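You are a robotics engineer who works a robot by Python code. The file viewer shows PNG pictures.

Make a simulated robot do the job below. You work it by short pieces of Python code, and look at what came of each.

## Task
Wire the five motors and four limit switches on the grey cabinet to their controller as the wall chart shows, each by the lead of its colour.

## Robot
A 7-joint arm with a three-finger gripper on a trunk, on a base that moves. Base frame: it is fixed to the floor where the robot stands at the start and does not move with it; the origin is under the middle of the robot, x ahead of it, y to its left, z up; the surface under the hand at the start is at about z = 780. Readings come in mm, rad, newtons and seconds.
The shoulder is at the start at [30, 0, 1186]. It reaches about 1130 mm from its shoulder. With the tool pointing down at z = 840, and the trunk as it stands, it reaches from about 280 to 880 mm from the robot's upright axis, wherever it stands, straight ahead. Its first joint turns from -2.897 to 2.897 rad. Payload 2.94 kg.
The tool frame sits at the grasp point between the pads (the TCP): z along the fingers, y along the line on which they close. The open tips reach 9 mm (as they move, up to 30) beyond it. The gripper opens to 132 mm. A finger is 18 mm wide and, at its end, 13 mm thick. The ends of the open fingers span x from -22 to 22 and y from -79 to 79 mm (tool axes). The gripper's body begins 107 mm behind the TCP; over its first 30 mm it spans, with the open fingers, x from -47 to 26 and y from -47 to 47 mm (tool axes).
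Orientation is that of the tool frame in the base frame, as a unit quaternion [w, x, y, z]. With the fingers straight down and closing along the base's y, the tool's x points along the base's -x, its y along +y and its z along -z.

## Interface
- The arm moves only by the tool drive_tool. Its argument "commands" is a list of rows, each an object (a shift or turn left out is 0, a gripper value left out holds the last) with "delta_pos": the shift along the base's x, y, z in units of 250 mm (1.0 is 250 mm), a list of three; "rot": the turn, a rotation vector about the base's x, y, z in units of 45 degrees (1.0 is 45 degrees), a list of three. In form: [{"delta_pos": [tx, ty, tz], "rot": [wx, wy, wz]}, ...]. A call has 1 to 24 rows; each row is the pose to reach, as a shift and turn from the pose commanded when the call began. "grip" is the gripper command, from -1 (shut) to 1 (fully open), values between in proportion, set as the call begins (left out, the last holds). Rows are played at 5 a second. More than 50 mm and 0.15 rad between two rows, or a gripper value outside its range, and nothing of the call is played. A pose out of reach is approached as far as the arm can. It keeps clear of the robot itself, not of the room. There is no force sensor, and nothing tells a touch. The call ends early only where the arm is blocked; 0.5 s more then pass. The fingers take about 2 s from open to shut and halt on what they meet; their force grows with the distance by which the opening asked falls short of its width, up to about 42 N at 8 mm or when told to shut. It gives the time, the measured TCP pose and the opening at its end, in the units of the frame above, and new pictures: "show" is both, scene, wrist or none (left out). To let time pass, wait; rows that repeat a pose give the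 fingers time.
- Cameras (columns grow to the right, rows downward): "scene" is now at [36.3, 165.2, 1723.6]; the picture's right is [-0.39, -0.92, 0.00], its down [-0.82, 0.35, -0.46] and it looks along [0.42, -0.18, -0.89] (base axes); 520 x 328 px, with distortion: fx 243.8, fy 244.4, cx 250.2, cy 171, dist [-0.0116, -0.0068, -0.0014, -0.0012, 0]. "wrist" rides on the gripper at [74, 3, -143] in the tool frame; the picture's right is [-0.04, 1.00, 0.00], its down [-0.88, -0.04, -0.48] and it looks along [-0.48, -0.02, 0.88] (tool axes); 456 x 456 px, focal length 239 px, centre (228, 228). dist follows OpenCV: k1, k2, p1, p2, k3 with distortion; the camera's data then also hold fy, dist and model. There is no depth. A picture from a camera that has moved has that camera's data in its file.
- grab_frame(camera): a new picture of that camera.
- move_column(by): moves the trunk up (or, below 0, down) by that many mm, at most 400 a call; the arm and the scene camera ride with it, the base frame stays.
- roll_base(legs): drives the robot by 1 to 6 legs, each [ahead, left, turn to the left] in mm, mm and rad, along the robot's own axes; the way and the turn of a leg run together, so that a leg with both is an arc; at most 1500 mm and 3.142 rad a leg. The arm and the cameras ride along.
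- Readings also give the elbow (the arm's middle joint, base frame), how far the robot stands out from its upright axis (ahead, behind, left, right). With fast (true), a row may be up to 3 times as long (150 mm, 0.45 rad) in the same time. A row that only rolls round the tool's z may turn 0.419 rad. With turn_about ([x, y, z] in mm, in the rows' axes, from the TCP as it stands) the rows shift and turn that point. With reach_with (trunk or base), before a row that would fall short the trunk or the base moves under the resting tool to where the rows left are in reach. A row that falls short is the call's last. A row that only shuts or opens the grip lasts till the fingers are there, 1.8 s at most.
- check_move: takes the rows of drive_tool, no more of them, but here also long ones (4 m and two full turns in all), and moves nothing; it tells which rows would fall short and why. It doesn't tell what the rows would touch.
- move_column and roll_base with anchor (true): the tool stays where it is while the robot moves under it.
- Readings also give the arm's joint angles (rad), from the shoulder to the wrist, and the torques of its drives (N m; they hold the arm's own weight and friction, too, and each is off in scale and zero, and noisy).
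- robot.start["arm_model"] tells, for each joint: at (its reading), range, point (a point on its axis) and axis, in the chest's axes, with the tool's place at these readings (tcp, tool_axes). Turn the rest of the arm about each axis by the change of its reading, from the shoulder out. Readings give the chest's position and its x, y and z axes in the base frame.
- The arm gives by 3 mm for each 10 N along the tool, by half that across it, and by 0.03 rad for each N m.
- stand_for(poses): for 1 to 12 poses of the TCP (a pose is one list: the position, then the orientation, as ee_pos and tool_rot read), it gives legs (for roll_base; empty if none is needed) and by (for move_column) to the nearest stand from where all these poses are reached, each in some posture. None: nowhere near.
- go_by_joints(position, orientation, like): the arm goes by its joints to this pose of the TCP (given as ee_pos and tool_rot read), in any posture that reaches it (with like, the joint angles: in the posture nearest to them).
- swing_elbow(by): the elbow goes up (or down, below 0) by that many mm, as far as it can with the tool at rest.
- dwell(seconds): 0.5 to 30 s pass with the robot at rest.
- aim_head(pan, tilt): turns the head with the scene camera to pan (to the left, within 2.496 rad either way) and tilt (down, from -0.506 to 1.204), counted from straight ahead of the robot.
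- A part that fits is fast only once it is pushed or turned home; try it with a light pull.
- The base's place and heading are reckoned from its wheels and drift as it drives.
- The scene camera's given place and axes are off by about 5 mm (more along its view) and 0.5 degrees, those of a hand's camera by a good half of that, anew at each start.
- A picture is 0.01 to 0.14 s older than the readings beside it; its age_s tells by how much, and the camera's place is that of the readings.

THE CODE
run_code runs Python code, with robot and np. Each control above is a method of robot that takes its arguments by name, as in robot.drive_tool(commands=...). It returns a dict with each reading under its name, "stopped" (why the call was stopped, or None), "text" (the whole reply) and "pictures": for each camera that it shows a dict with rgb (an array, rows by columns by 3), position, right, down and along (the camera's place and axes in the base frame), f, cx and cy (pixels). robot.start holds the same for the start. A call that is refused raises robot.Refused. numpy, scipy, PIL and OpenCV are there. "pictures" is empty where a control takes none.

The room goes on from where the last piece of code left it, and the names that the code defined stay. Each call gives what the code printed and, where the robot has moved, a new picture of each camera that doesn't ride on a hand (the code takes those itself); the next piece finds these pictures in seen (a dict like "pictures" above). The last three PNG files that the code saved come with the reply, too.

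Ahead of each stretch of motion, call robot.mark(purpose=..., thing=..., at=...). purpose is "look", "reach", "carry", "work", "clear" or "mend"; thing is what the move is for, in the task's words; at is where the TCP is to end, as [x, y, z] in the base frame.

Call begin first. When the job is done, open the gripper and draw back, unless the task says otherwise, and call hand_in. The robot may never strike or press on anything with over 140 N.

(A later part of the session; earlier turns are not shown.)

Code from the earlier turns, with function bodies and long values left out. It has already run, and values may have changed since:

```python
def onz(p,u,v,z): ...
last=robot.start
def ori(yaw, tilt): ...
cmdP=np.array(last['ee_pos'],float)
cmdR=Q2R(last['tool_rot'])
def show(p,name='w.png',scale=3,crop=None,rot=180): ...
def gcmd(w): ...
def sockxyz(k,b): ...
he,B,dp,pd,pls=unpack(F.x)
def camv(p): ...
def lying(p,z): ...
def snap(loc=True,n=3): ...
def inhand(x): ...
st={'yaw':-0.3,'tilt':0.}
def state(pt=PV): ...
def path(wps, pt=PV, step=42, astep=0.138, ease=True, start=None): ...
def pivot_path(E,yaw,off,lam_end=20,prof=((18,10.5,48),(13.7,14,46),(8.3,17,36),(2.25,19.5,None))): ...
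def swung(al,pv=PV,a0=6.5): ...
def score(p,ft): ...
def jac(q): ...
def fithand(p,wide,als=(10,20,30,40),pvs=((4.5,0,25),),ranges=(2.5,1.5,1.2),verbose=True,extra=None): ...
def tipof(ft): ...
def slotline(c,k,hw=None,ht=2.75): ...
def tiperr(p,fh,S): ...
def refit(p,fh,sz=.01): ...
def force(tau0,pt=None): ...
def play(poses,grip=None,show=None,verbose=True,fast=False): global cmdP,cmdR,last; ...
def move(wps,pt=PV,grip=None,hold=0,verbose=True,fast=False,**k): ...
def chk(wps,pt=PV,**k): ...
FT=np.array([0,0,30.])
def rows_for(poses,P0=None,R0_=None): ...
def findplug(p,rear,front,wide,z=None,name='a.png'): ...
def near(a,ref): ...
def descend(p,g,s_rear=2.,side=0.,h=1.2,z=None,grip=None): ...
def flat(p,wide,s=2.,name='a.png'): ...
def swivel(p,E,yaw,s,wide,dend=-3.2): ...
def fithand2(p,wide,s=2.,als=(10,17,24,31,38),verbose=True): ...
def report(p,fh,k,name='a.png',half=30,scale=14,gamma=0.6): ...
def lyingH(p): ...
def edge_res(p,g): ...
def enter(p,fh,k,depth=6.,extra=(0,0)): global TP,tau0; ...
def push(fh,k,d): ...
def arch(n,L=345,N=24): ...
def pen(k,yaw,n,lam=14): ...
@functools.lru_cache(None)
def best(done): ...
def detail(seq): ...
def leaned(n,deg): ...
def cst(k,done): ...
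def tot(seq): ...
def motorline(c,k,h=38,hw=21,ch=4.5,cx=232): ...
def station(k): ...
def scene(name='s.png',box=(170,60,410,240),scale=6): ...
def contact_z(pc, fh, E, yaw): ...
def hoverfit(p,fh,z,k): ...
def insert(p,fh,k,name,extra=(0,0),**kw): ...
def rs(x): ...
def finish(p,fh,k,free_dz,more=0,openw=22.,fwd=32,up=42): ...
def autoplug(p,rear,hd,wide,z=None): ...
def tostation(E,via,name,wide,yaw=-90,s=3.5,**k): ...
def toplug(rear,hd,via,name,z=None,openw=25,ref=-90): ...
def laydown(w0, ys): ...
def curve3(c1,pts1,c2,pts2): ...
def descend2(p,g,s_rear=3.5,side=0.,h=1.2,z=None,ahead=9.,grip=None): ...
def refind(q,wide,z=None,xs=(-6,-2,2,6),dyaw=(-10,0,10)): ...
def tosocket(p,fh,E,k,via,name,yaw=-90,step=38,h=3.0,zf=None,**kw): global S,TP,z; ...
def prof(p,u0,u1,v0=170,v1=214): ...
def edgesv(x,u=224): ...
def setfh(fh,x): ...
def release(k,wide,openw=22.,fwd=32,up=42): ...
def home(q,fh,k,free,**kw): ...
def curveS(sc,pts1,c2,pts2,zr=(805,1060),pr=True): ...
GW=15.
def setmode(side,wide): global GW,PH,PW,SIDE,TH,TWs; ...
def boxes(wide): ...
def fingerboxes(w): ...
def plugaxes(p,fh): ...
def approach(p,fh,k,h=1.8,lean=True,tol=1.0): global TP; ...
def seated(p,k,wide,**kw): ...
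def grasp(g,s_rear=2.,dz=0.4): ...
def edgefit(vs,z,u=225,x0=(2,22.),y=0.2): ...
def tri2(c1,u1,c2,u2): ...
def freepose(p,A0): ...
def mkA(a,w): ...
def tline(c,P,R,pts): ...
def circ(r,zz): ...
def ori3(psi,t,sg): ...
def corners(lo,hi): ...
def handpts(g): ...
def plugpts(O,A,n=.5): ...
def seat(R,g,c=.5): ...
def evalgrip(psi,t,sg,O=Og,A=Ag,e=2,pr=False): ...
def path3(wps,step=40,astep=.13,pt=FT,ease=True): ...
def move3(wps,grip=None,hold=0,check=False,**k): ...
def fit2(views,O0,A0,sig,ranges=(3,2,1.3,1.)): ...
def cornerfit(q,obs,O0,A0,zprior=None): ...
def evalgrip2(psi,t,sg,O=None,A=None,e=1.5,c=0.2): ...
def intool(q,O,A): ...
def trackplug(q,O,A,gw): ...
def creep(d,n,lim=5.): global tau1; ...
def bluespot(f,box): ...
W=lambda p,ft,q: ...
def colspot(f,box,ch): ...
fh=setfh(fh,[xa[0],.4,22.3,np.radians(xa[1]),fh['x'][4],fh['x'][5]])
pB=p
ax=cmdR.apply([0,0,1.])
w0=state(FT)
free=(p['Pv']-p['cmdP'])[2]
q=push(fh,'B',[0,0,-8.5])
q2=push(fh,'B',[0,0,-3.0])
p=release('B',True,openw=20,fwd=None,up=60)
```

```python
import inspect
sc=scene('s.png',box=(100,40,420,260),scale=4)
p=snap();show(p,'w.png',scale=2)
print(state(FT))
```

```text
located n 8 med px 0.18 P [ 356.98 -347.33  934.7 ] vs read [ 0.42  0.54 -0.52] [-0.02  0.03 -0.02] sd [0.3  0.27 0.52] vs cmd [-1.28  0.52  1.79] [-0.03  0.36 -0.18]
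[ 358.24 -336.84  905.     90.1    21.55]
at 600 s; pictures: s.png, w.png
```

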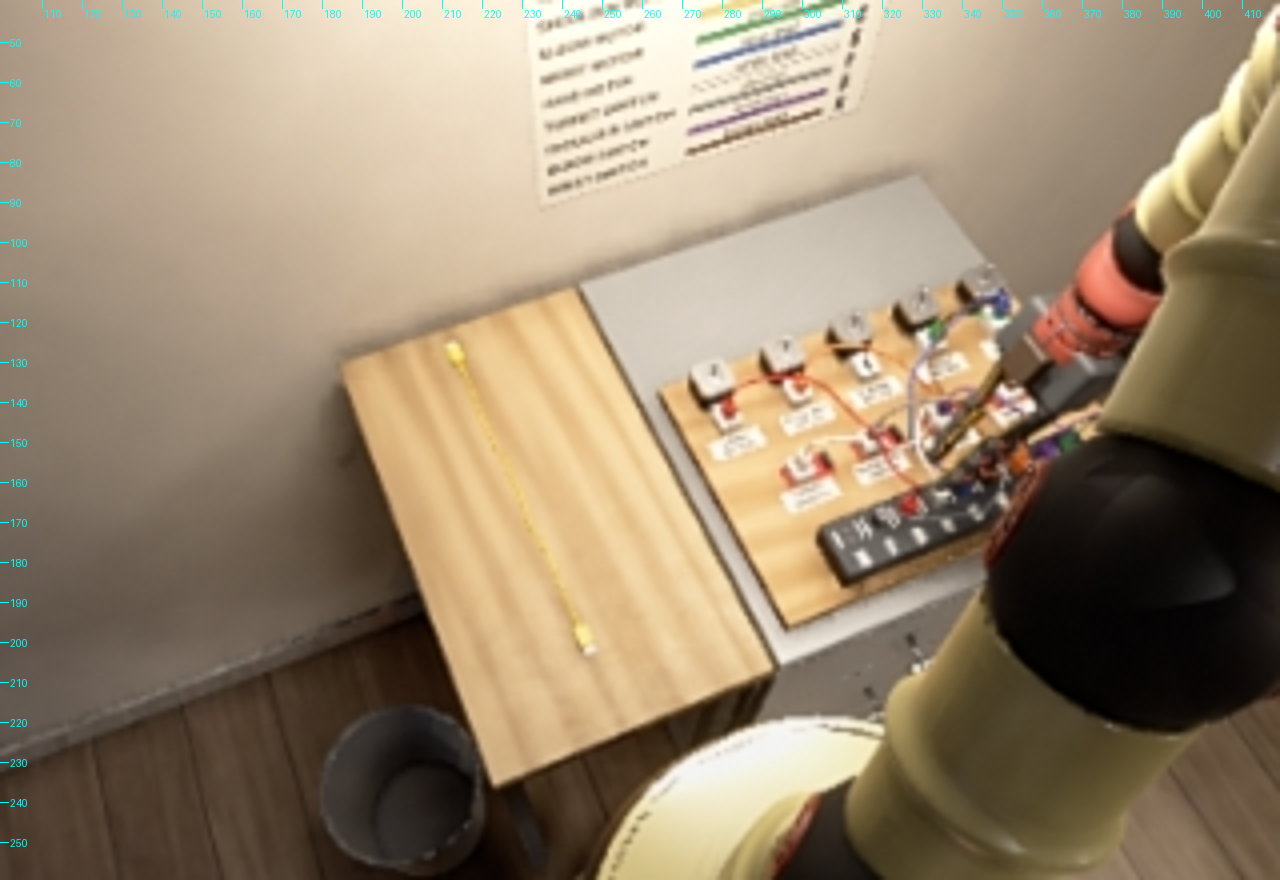

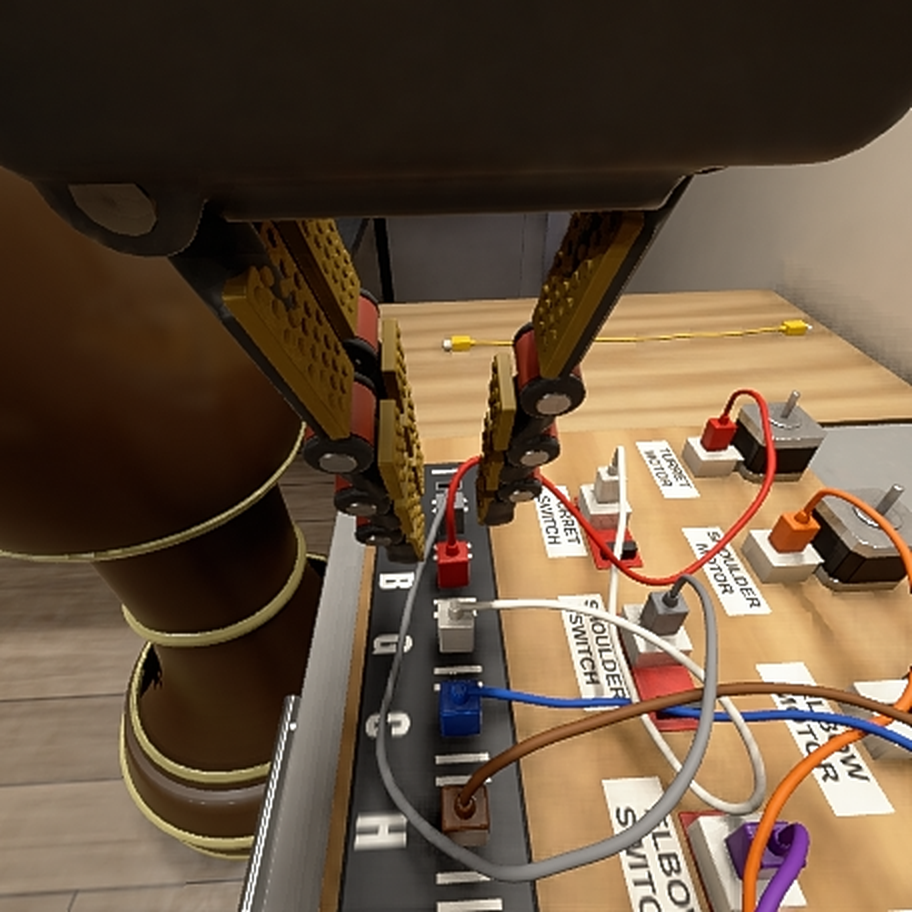

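```python
setmode(False,True)
p=toplug((388,37.6),181,[(358,-343,942,87,19),(366,-255,955,62,12),(380,-90,935,24,3),(391,20,865,4,0)],'yellow lead, near plug',ref=0)
g=autoplug(p,(388,37.6),181,True)
```

```text
15 rows: every row is in reach
t 604.4 pos [392.7, 36.0, 844.8] err [-0.3  -1.66  1.6 ] rot [0.   0.   0.03] grip 25.3 q [-0.098, 0.398, 0.485, 2.18, 0.005, 0.073, 0.075] trunk -269.0
located n 1 med px 0.01 P [392.4   35.52 845.28] vs read [-0.24 -0.35  0.17] [-0.01 -0.   -0.02] sd [1.03 1.09 0.97] vs cmd [-0.6  -2.14  2.08] [-0.04 -0.01 -0.02]
plug rear [388.36  37.12] heading 181.3 dz -0.1 rms 0.25 92
at 604 s; pictures: scene, w.png, a.png
```

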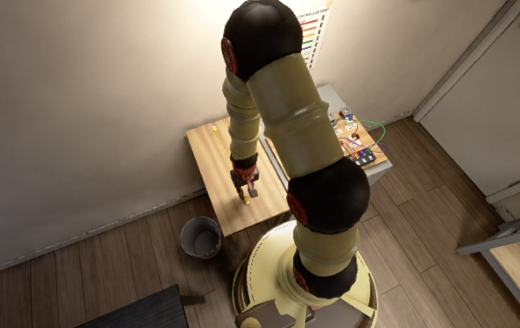

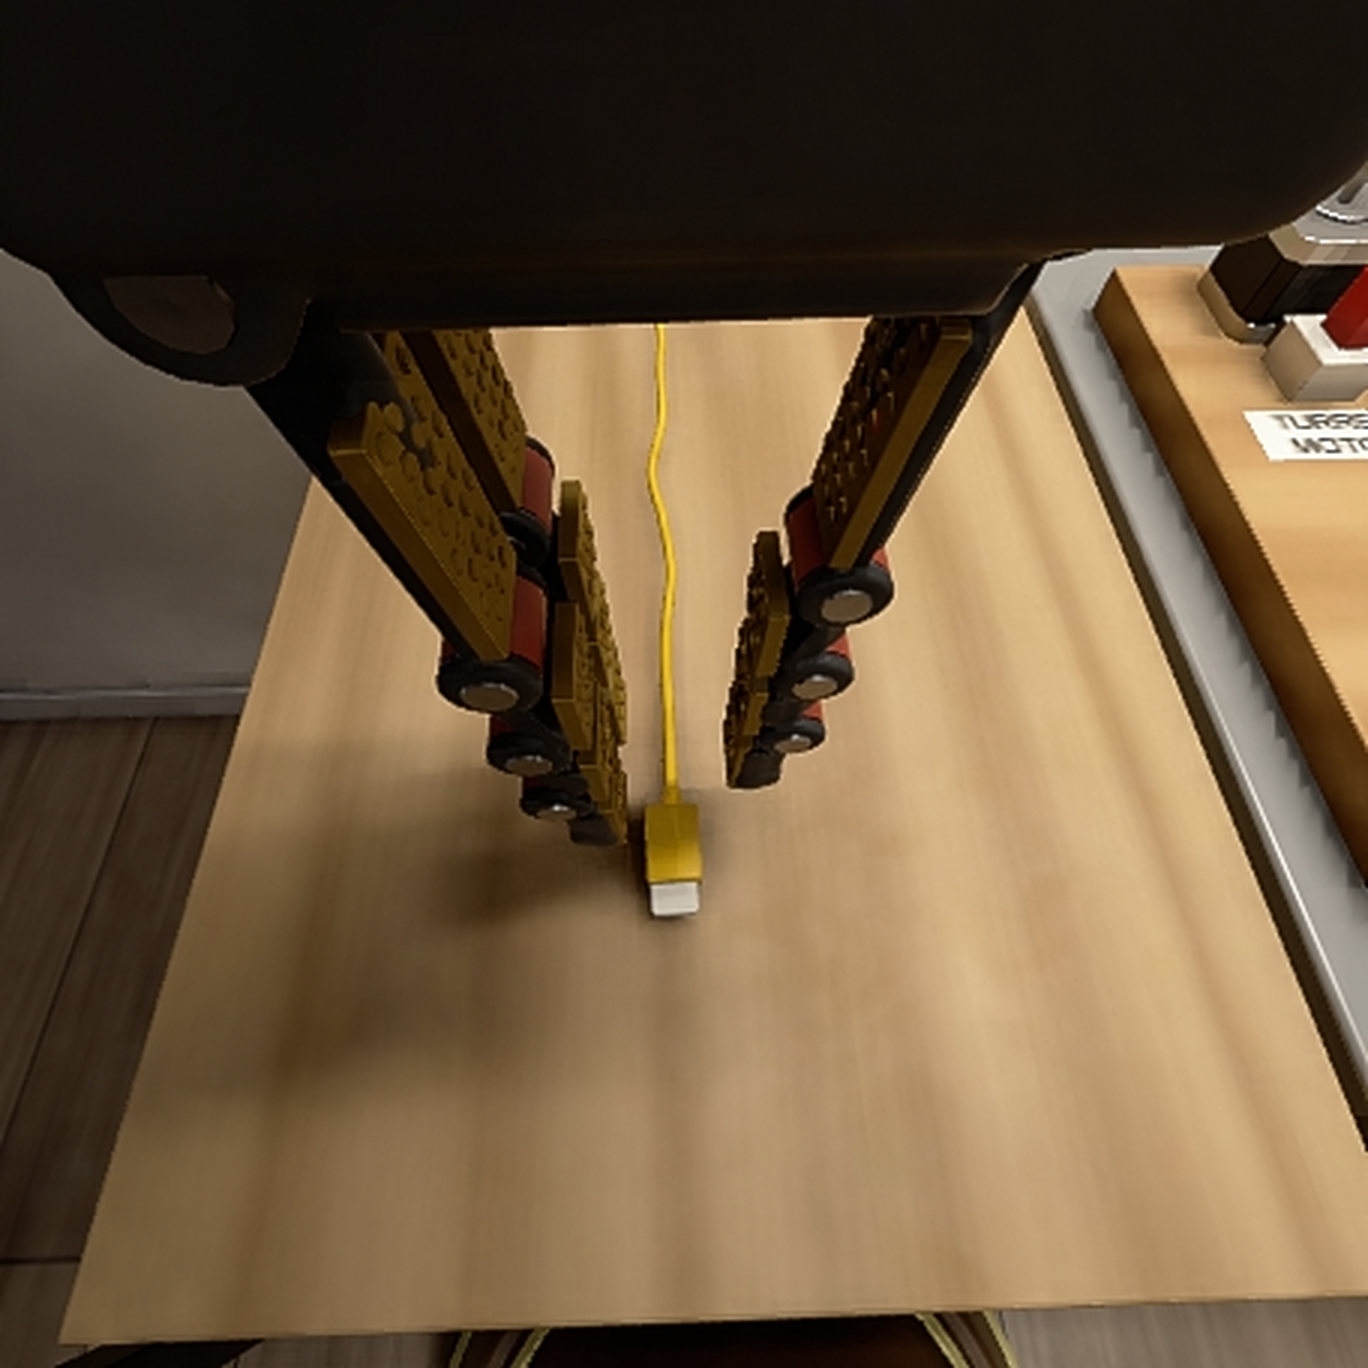

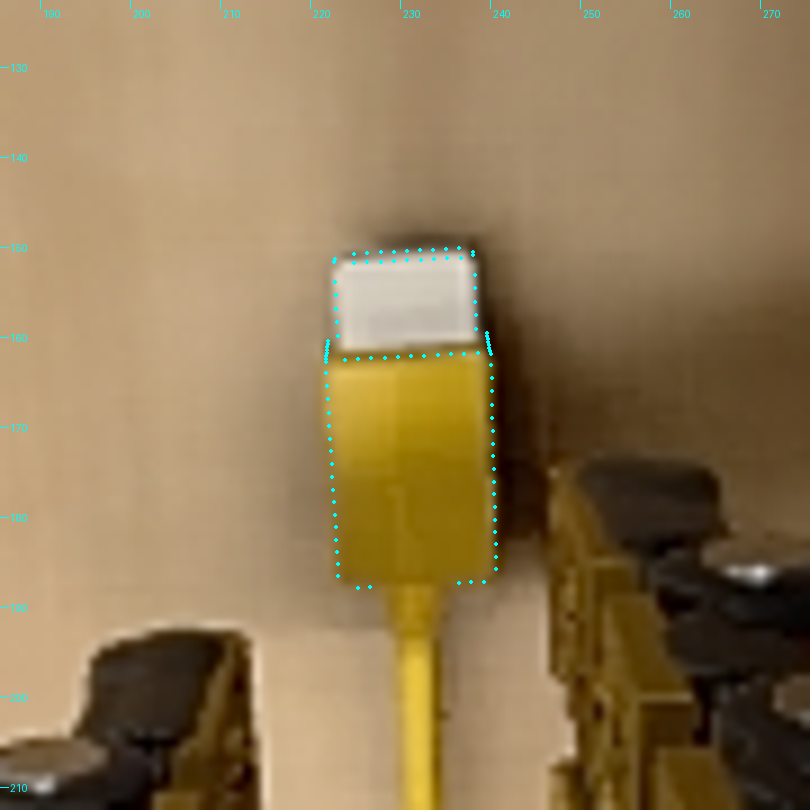

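```python
p,g=descend(p,g,3.5,0,1.6)
```

```text
t 605.6 pos [391.6, 38.2, 811.8] err [-0.86 -1.16  1.08] rot [-0.11 -0.   -0.31] grip 25.3 q [-0.106, 0.471, 0.524, 2.133, 0.005, 0.009, 0.084] trunk -269.0
no board patches; P [391.44  38.3  812.14] vs cmd [-1.02 -1.06  1.42]
in tool [ 2.28 -1.43 25.81] yaw err -0.8 rms 0.24 tip height 0.9 [-0.81, -23.47, -14.97, -0.86, 0.09, 0.11, -0.09]
at 606 s; pictures: scene, b.png
```

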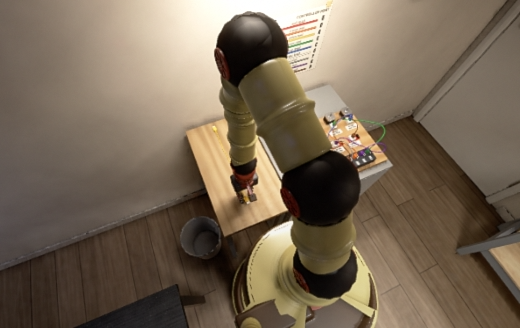

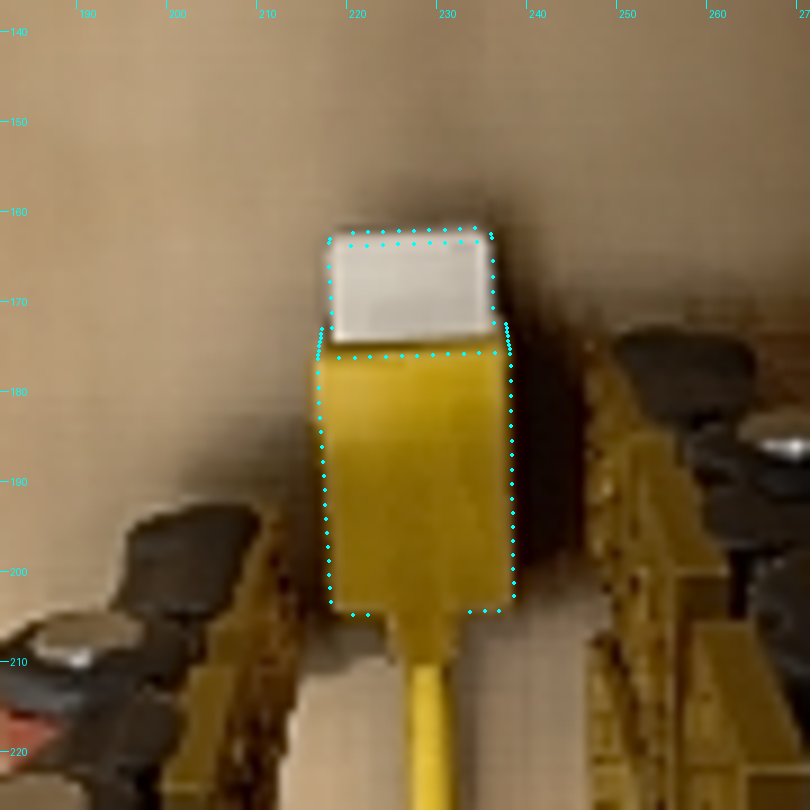

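```python
grasp(g,3.5,0.3)
print(last['grip_width'])
if 13.5<last['grip_width']<16.5:
    w0=state()
    wp=[w0+[2,0,40,0,0],(470,30,995,-18,0),(598,40,1108,-52,0),(676,56,1140,-78,0),(698,62,1178,-90,0)]
    if chk(wp,step=30):
        robot.mark(purpose='carry',thing='yellow lead',at=[698,55,1203])
        move(wp,step=30)
        p=snap(loc=False);show(p,scale=2)
        sc=scene('s.png',box=(150,0,350,200),scale=5)
```

```text
t 607.2 pos [392.5, 37.2, 810.9] err [-1.22 -0.76 -0.12] rot [-0.    0.11  0.26] grip 14.8 q [-0.101, 0.473, 0.524, 2.128, -0.016, 0.016, 0.091] trunk -272.0
14.8
20 rows: every row is in reach
t 611.7 pos [697.6, 58.0, 1203.7] err [-0.4  2.5  1. ] rot [ 0.08 -0.08 -0.  ] grip 15.0 q [-0.084, 0.515, 0.012, 1.379, 0.002, 1.23, 1.653] trunk -272.0
at 614 s; pictures: scene, w.png, s.png
```

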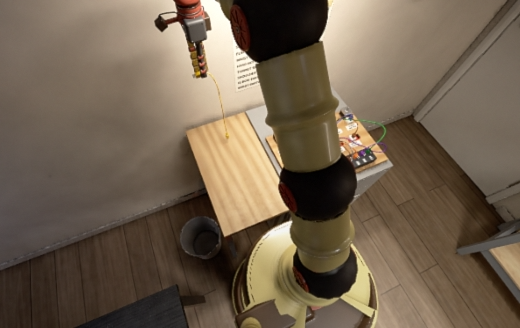

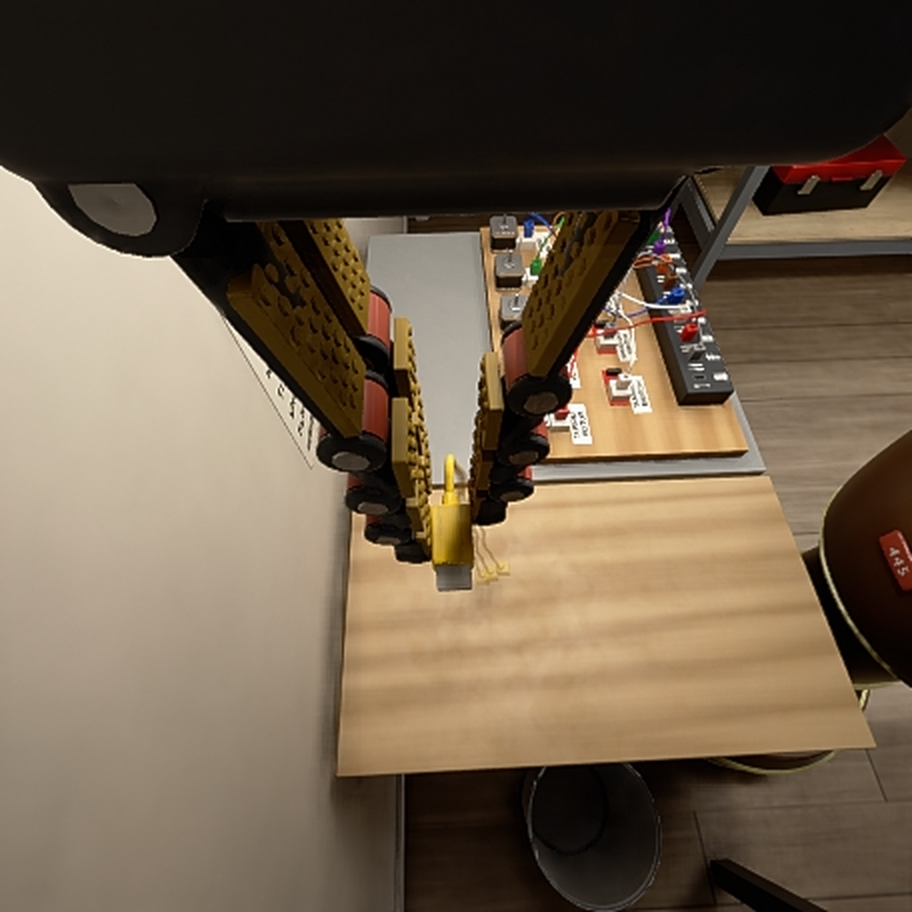

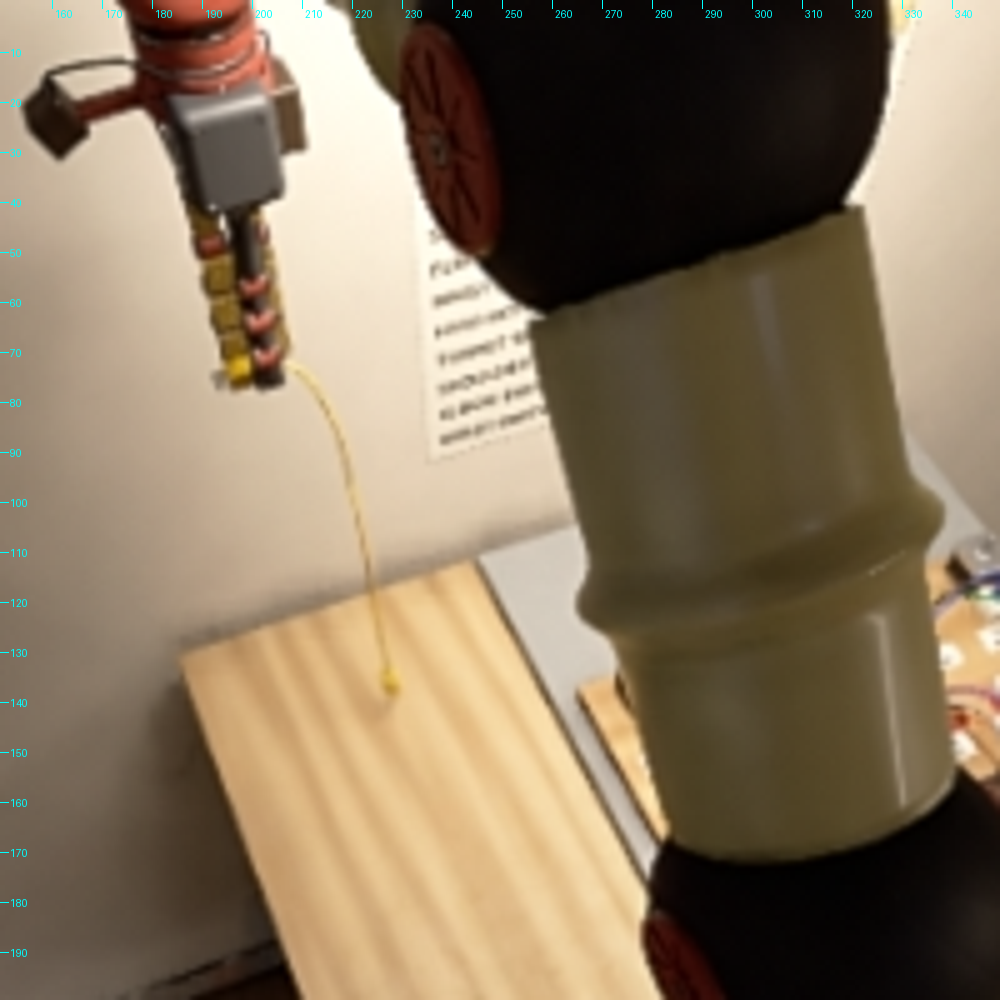

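```python
p=snap(loc=False);show(p,scale=2)
sc=scene('s.png',box=(190,90,270,170),scale=10)
u=colspot(sc,(210,125,245,150),'y');print(u,[np.round(onz(sc,*u,zz)) for zz in (800,815,830)])
fh=flat(p,True,3.5)
```

```text
(np.float64(225.9197476011048), np.float64(134.52154954495552)) [array([707.,   4., 800.]), array([696.,   7., 815.]), array([686.,   9., 830.])]
in hand [ 3.72  0.34 24.88] 88.9 rms 0.26
at 615 s; pictures: w.png, s.png, a.png
```

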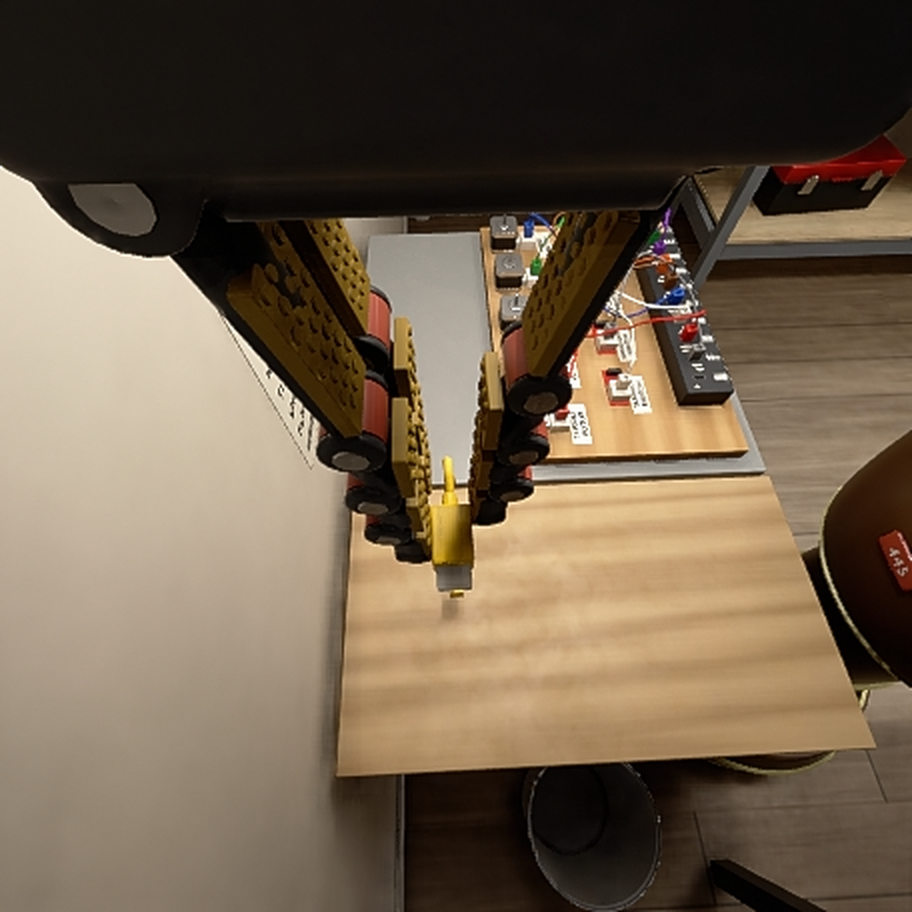

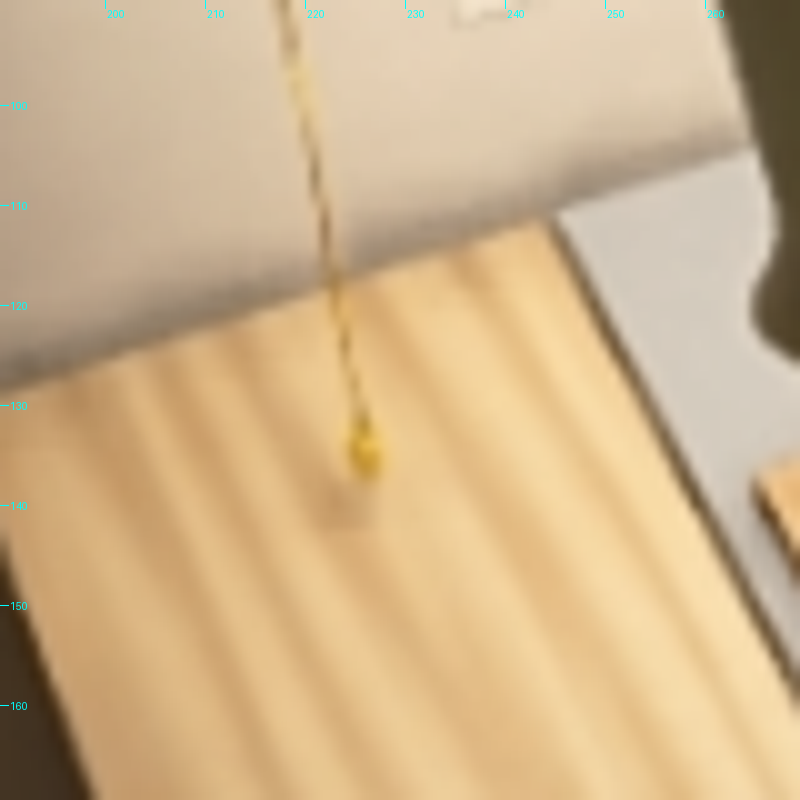

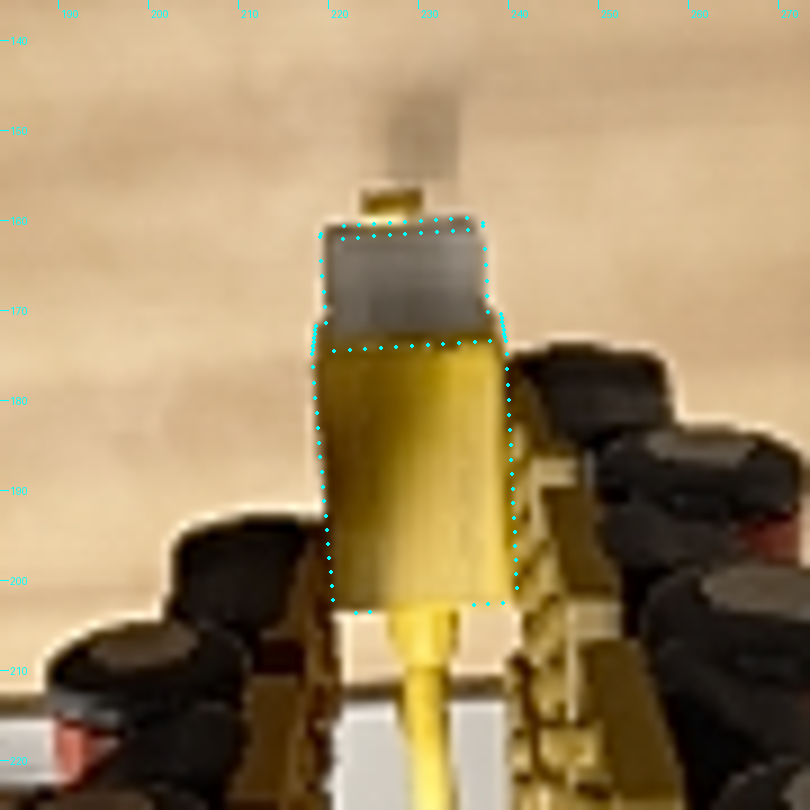

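```python
E=station('m3');print(E)
p,fh=tostation(E,[(701,-105,1177,-90,0),(703,-190,1157,-90,0),(700,-288,1122,-90,0),(683,-372,1062,-90,3),(645,-422,991,-90,17),(607,-433,945,-90,36)],'yellow lead, elbow motor plug',True,step=30)
sc=scene('s.png',box=(230,60,400,190),scale=7)
```

```text
[ 589.02 -408.32  841.58]
20 rows: every row is in reach
t 622.4 pos [588.0, -421.2, 872.4] err [-2.52  0.12  0.46] rot [-0.09 -0.03 -0.07] grip 15.0 q [0.379, 0.681, 0.613, 1.365, -1.482, 0.766, 2.482] trunk -272.0
located n 2 med px 0.16 P [ 588.76 -420.88  872.53] vs read [ 0.28 -0.26  0.34] [-0.01 -0.03 -0.02] sd [0.33 0.69 0.56] vs cmd [-1.77  0.44  0.59] [-0.05 -0.13 -0.09]
in hand [ 3.28  0.1  24.89] 90.8 rms 0.33
pivot at [ -0.24 -26.58   9.6 ]
at 622 s; pictures: scene, w.png, a.png, s.png
```

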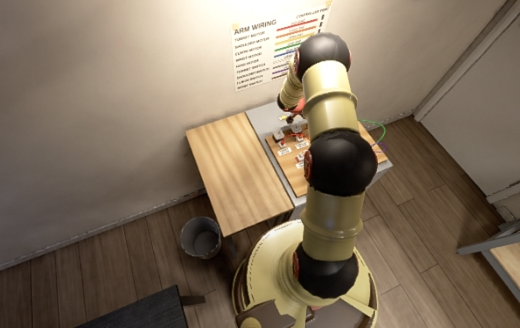

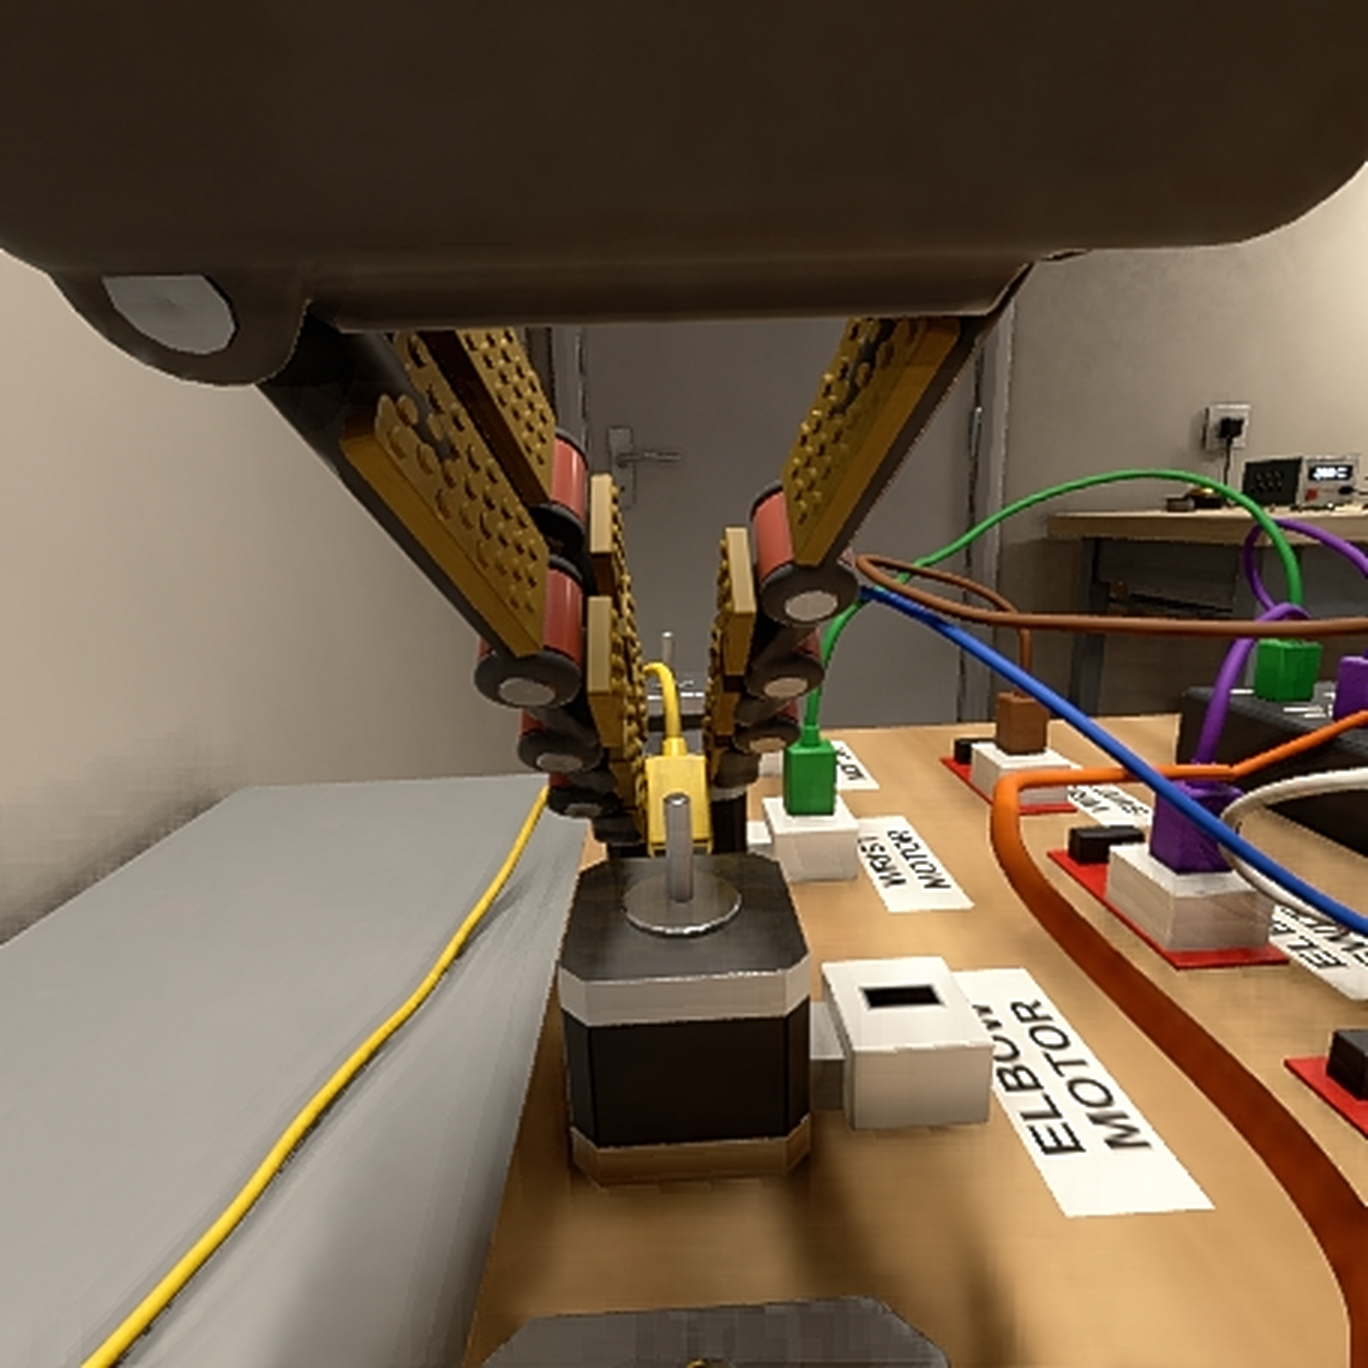

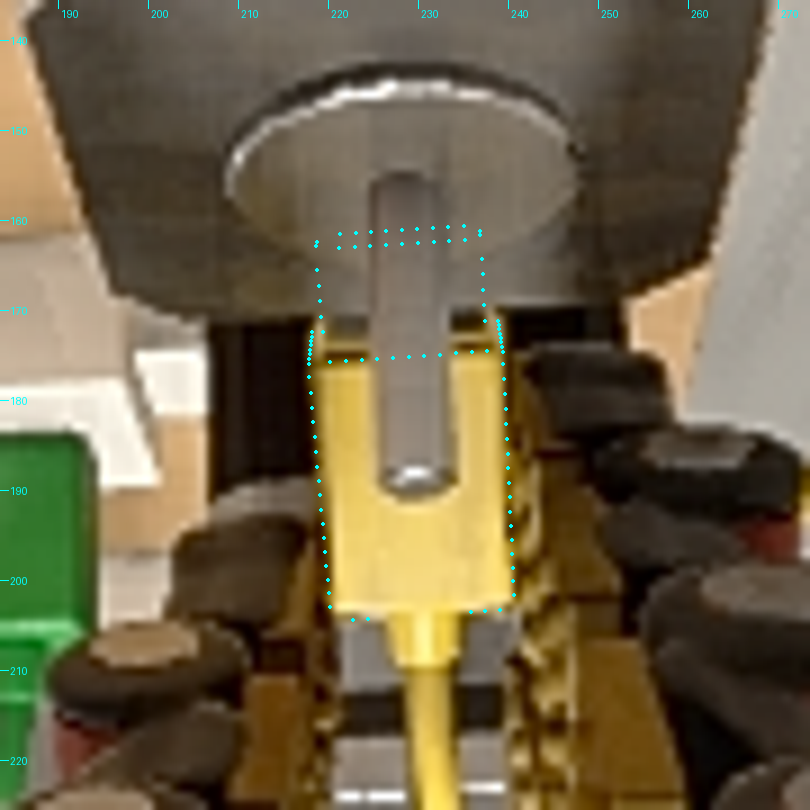

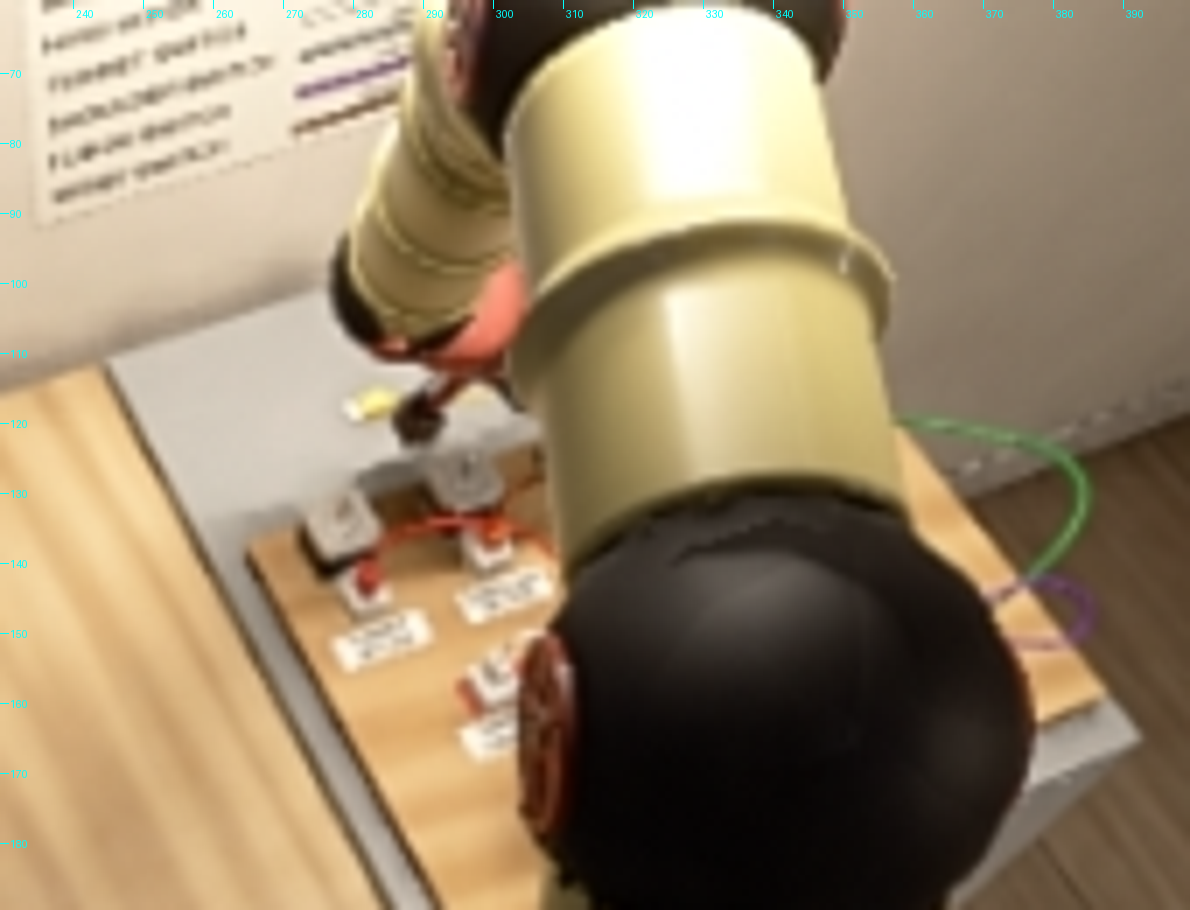

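```python
robot.mark(purpose='work',thing='yellow lead, elbow motor plug (swivel in the fingers)',at=list(E+[0,8,42]))
p,fh=swivel(p,E,-90,3.5,True,-6.3)
show(p)
prof(p,223,225,165,214)
print(contact_z(p,fh,E,st['yaw']))
```

```text
t 625.3 pos [587.4, -402.6, 888.2] err [-1.62 -2.48  1.42] rot [-0.87 -0.03 -0.16] grip 15.0 q [0.503, 0.698, 0.342, 1.485, -0.665, 0.529, 1.637] trunk -272.0
located n 1 med px 0.01 P [ 588.16 -402.17  887.86] vs read [-0.16  0.45 -0.22] [ 0.01  0.   -0.  ] sd [0.41 0.78 1.27] vs cmd [-0.87 -2.05  1.08] [-0.79 -0.06 -0.19]
in hand [ 3.04  0.23 22.02] alpha 10.9 rms 0.37 [0.52 0.16 0.15 0.13]
tongue top root/tip (back,up) [(np.float64(0.5), np.float64(2.7)), (np.float64(1.8), np.float64(-4.8))]
165 [85 77 67] | 166 [86 78 69] | 167 [85 77 68] | 168 [80 72 64] | 169 [79 71 63] | 170 [79 72 64] | 171 [89 81 73] | 172 [90 83 74] | 173 [93 86 78] | 174 [73 67 58] | 175 [54 48 39] | 176 [58 52 44] | 177 [44 37 29] | 178 [49 42 34] | 179 [49 43 35] | 180 [37 30 22] | 181 [39 29 17] | 182 [45 29 11] | 183 [48 27  3] | 184 [55 31  4] | 185 [55 31  2] | 186 [57 32  2] | 187 [57 31  0] | 188 [60 33  2] | 189 [61 34  1] | 190 [70 44  5] | 191 [72 46  5] | 192 [66 40  0] | 193 [66 42  1] | 194 [67 42  0] | 195 [67 42  0] | 196 [78 52  0] | 197 [109  82  17] | 198 [129 101  30] | 199 [124  96  21] | 200 [126  97  21] | 201 [129  99  23] | 202 [131 102  25] | 203 [134 104  26] | 204 [135 105  24] | 205 [138 107  24] | 206 [145 114  28] | 207 [148 115  27] | 208 [151 120  32] | 209 [151 124  50] | 210 [42 23  0] | 211 [22  9  0] | 212 [25 14  6] | 213 [23 14  6] | 
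20.63178217705804
at 625 s; pictures: scene, a.png, w.png
```

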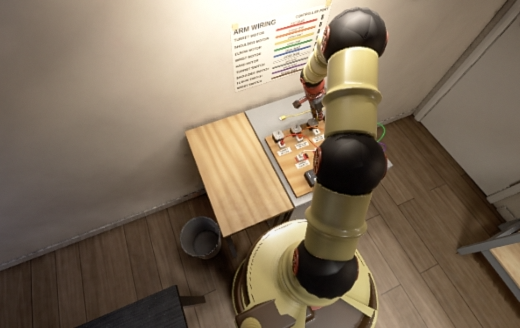

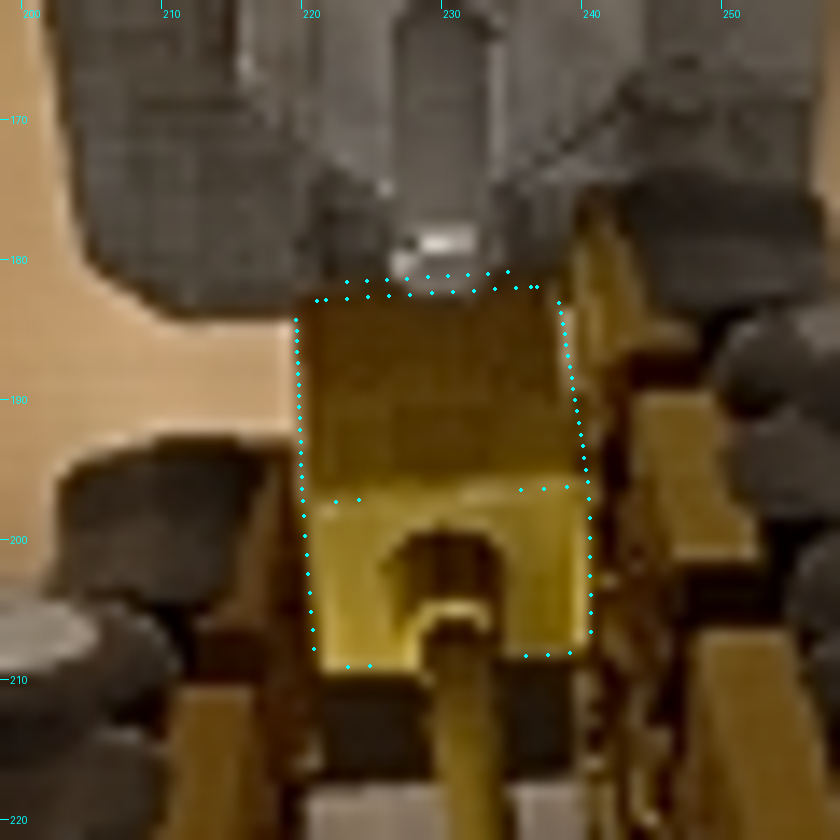

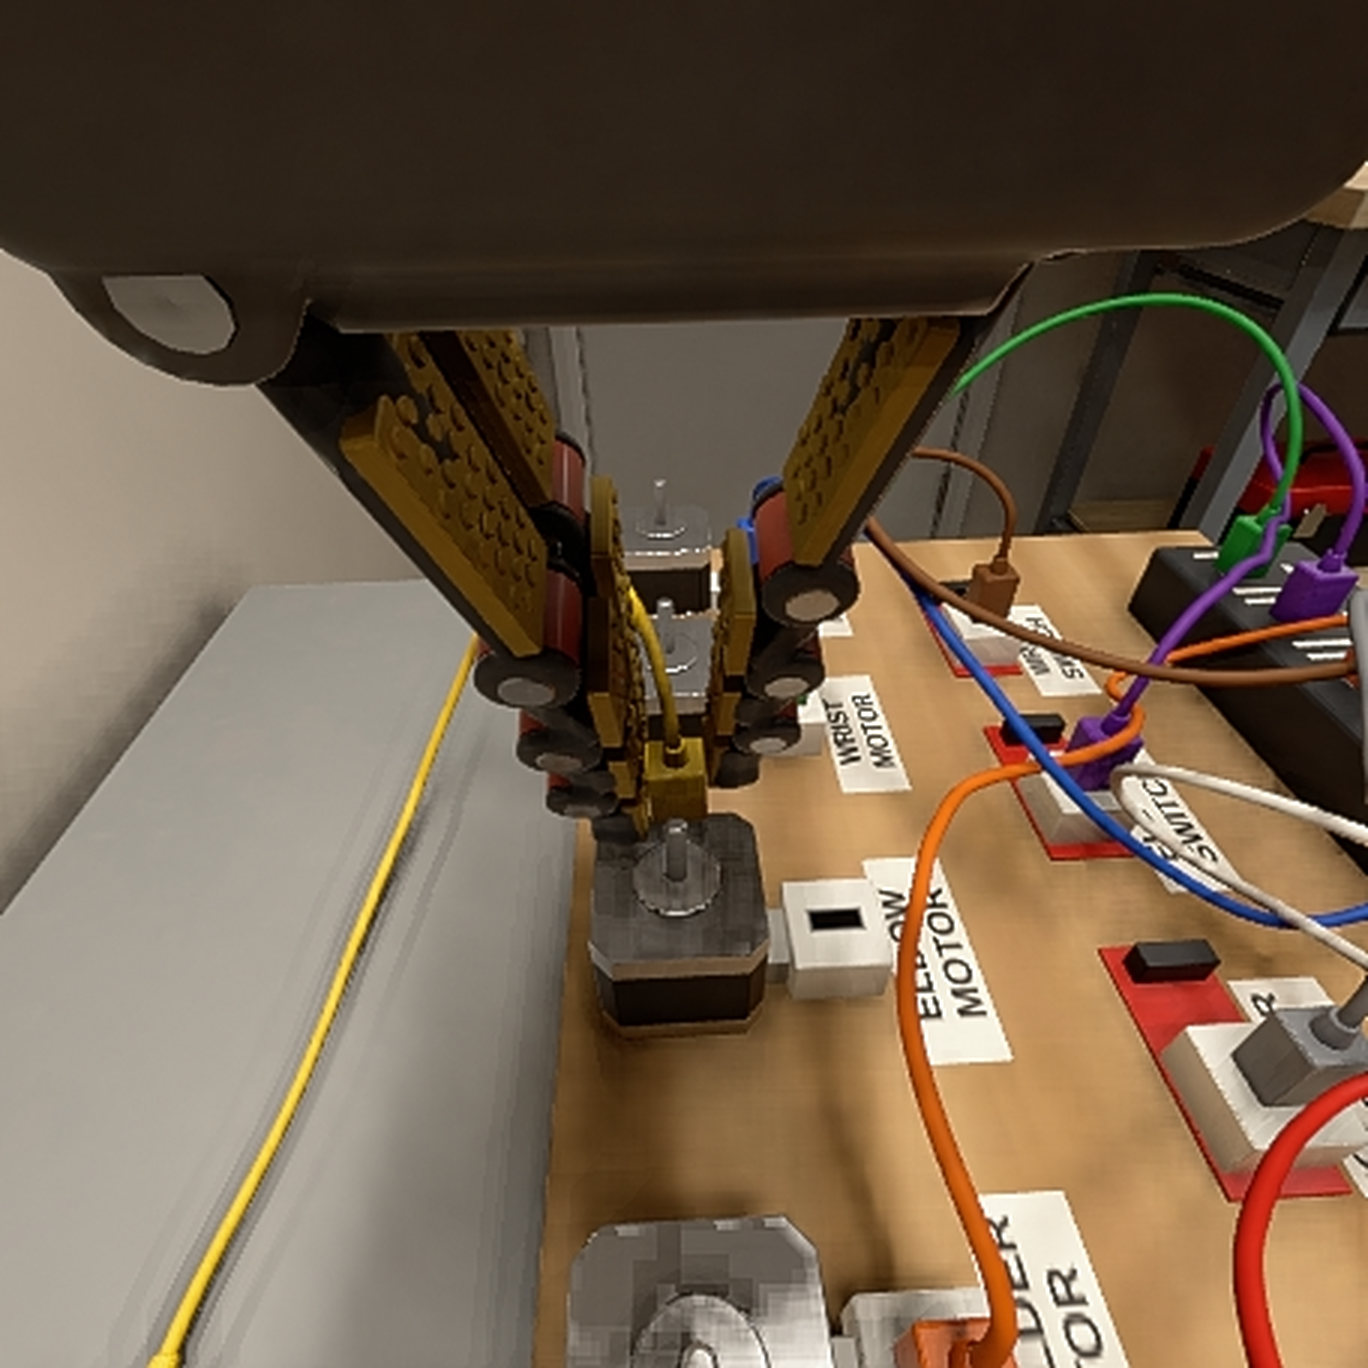

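```python
z=22.0;TP=tipof(fh);lam=np.degrees(fh['x'][3]);S=sockxyz('m3',B);print(S,TP,lam)
w0=state(TP);print(w0)
pst=p
wp=[w0+[0,-6,12,0,0],(566,-419,850,-90,14),(551,-416,842,-89.9,lam),(548.5,-409,828,-89.9,lam-.5)]
if chk(wp,TP):
    robot.mark(purpose='carry',thing='yellow lead, elbow motor plug',at=list(S-ori(-90,lam).apply(TP)))
    move(wp,pt=TP,step=16);p=snap();show(p);fh2=hoverfit(p,fh,z,'m3');prof(p,223,225,172,214)
```

```text
[ 546.96 -387.42  821.26] [ 8.59 -0.8  50.98] 10.856797543306493
[ 588.22 -409.48  835.93  -90.     20.  ]
2 rows: every row is in reach
t 626.8 pos [548.2, -406.5, 879.5] err [-1.1   1.78 -0.19] rot [-0.27  0.26  0.04] grip 15.0 q [0.606, 0.7, 0.3, 1.536, -0.311, 0.518, 1.229] trunk -272.0
located n 5 med px 0.19 P [ 548.08 -406.71  881.04] vs read [ 0.13 -0.15  0.67] [ 0.    0.   -0.15] sd [0.3  0.31 0.6 ] vs cmd [-1.22  1.58  1.35] [-0.2   0.22 -0.18]
[(8.8, 3.4, 1.93), (8.6, 3.5, 1.96), (9.0, 3.3, 1.89), (12.2, 2.8, 1.63), (12.3, 2.8, 1.63)] -> [ 3.48  0.12 22.  ] 8.6
m3 tip err [  0.13 -20.91   8.05] axis tilt [-1.99 -1.98] yaw 0.1
172 [109  81  48] | 173 [110  80  44] | 174 [114  82  45] | 175 [115  82  46] | 176 [117  85  48] | 177 [124  91  53] | 178 [120  87  50] | 179 [120  87  51] | 180 [117  85  49] | 181 [119  89  54] | 182 [118  89  49] | 183 [108  77  23] | 184 [112  78  12] | 185 [114  80   9] | 186 [116  82   8] | 187 [120  86  11] | 188 [119  85  10] | 189 [118  83   8] | 190 [118  83   8] | 191 [118  83   9] | 192 [113  78   4] | 193 [113  79   6] | 194 [111  76   3] | 195 [110  75   0] | 196 [127  92   7] | 197 [134 100   9] | 198 [132 100   5] | 199 [128  96   1] | 200 [125  94   2] | 201 [125  94   5] | 202 [120  90   4] | 203 [118  89   6] | 204 [113  84   3] | 205 [112  83   3] | 206 [109  79   1] | 207 [108  79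   1] | 208 [106  76   3] | 209 [109  77  15] | 210 [146 113  64] | 211 [133  99  57] | 212 [133  98  58] | 213 [133  99  59] |
at 627 s; pictures: scene, w.png, a.png
```

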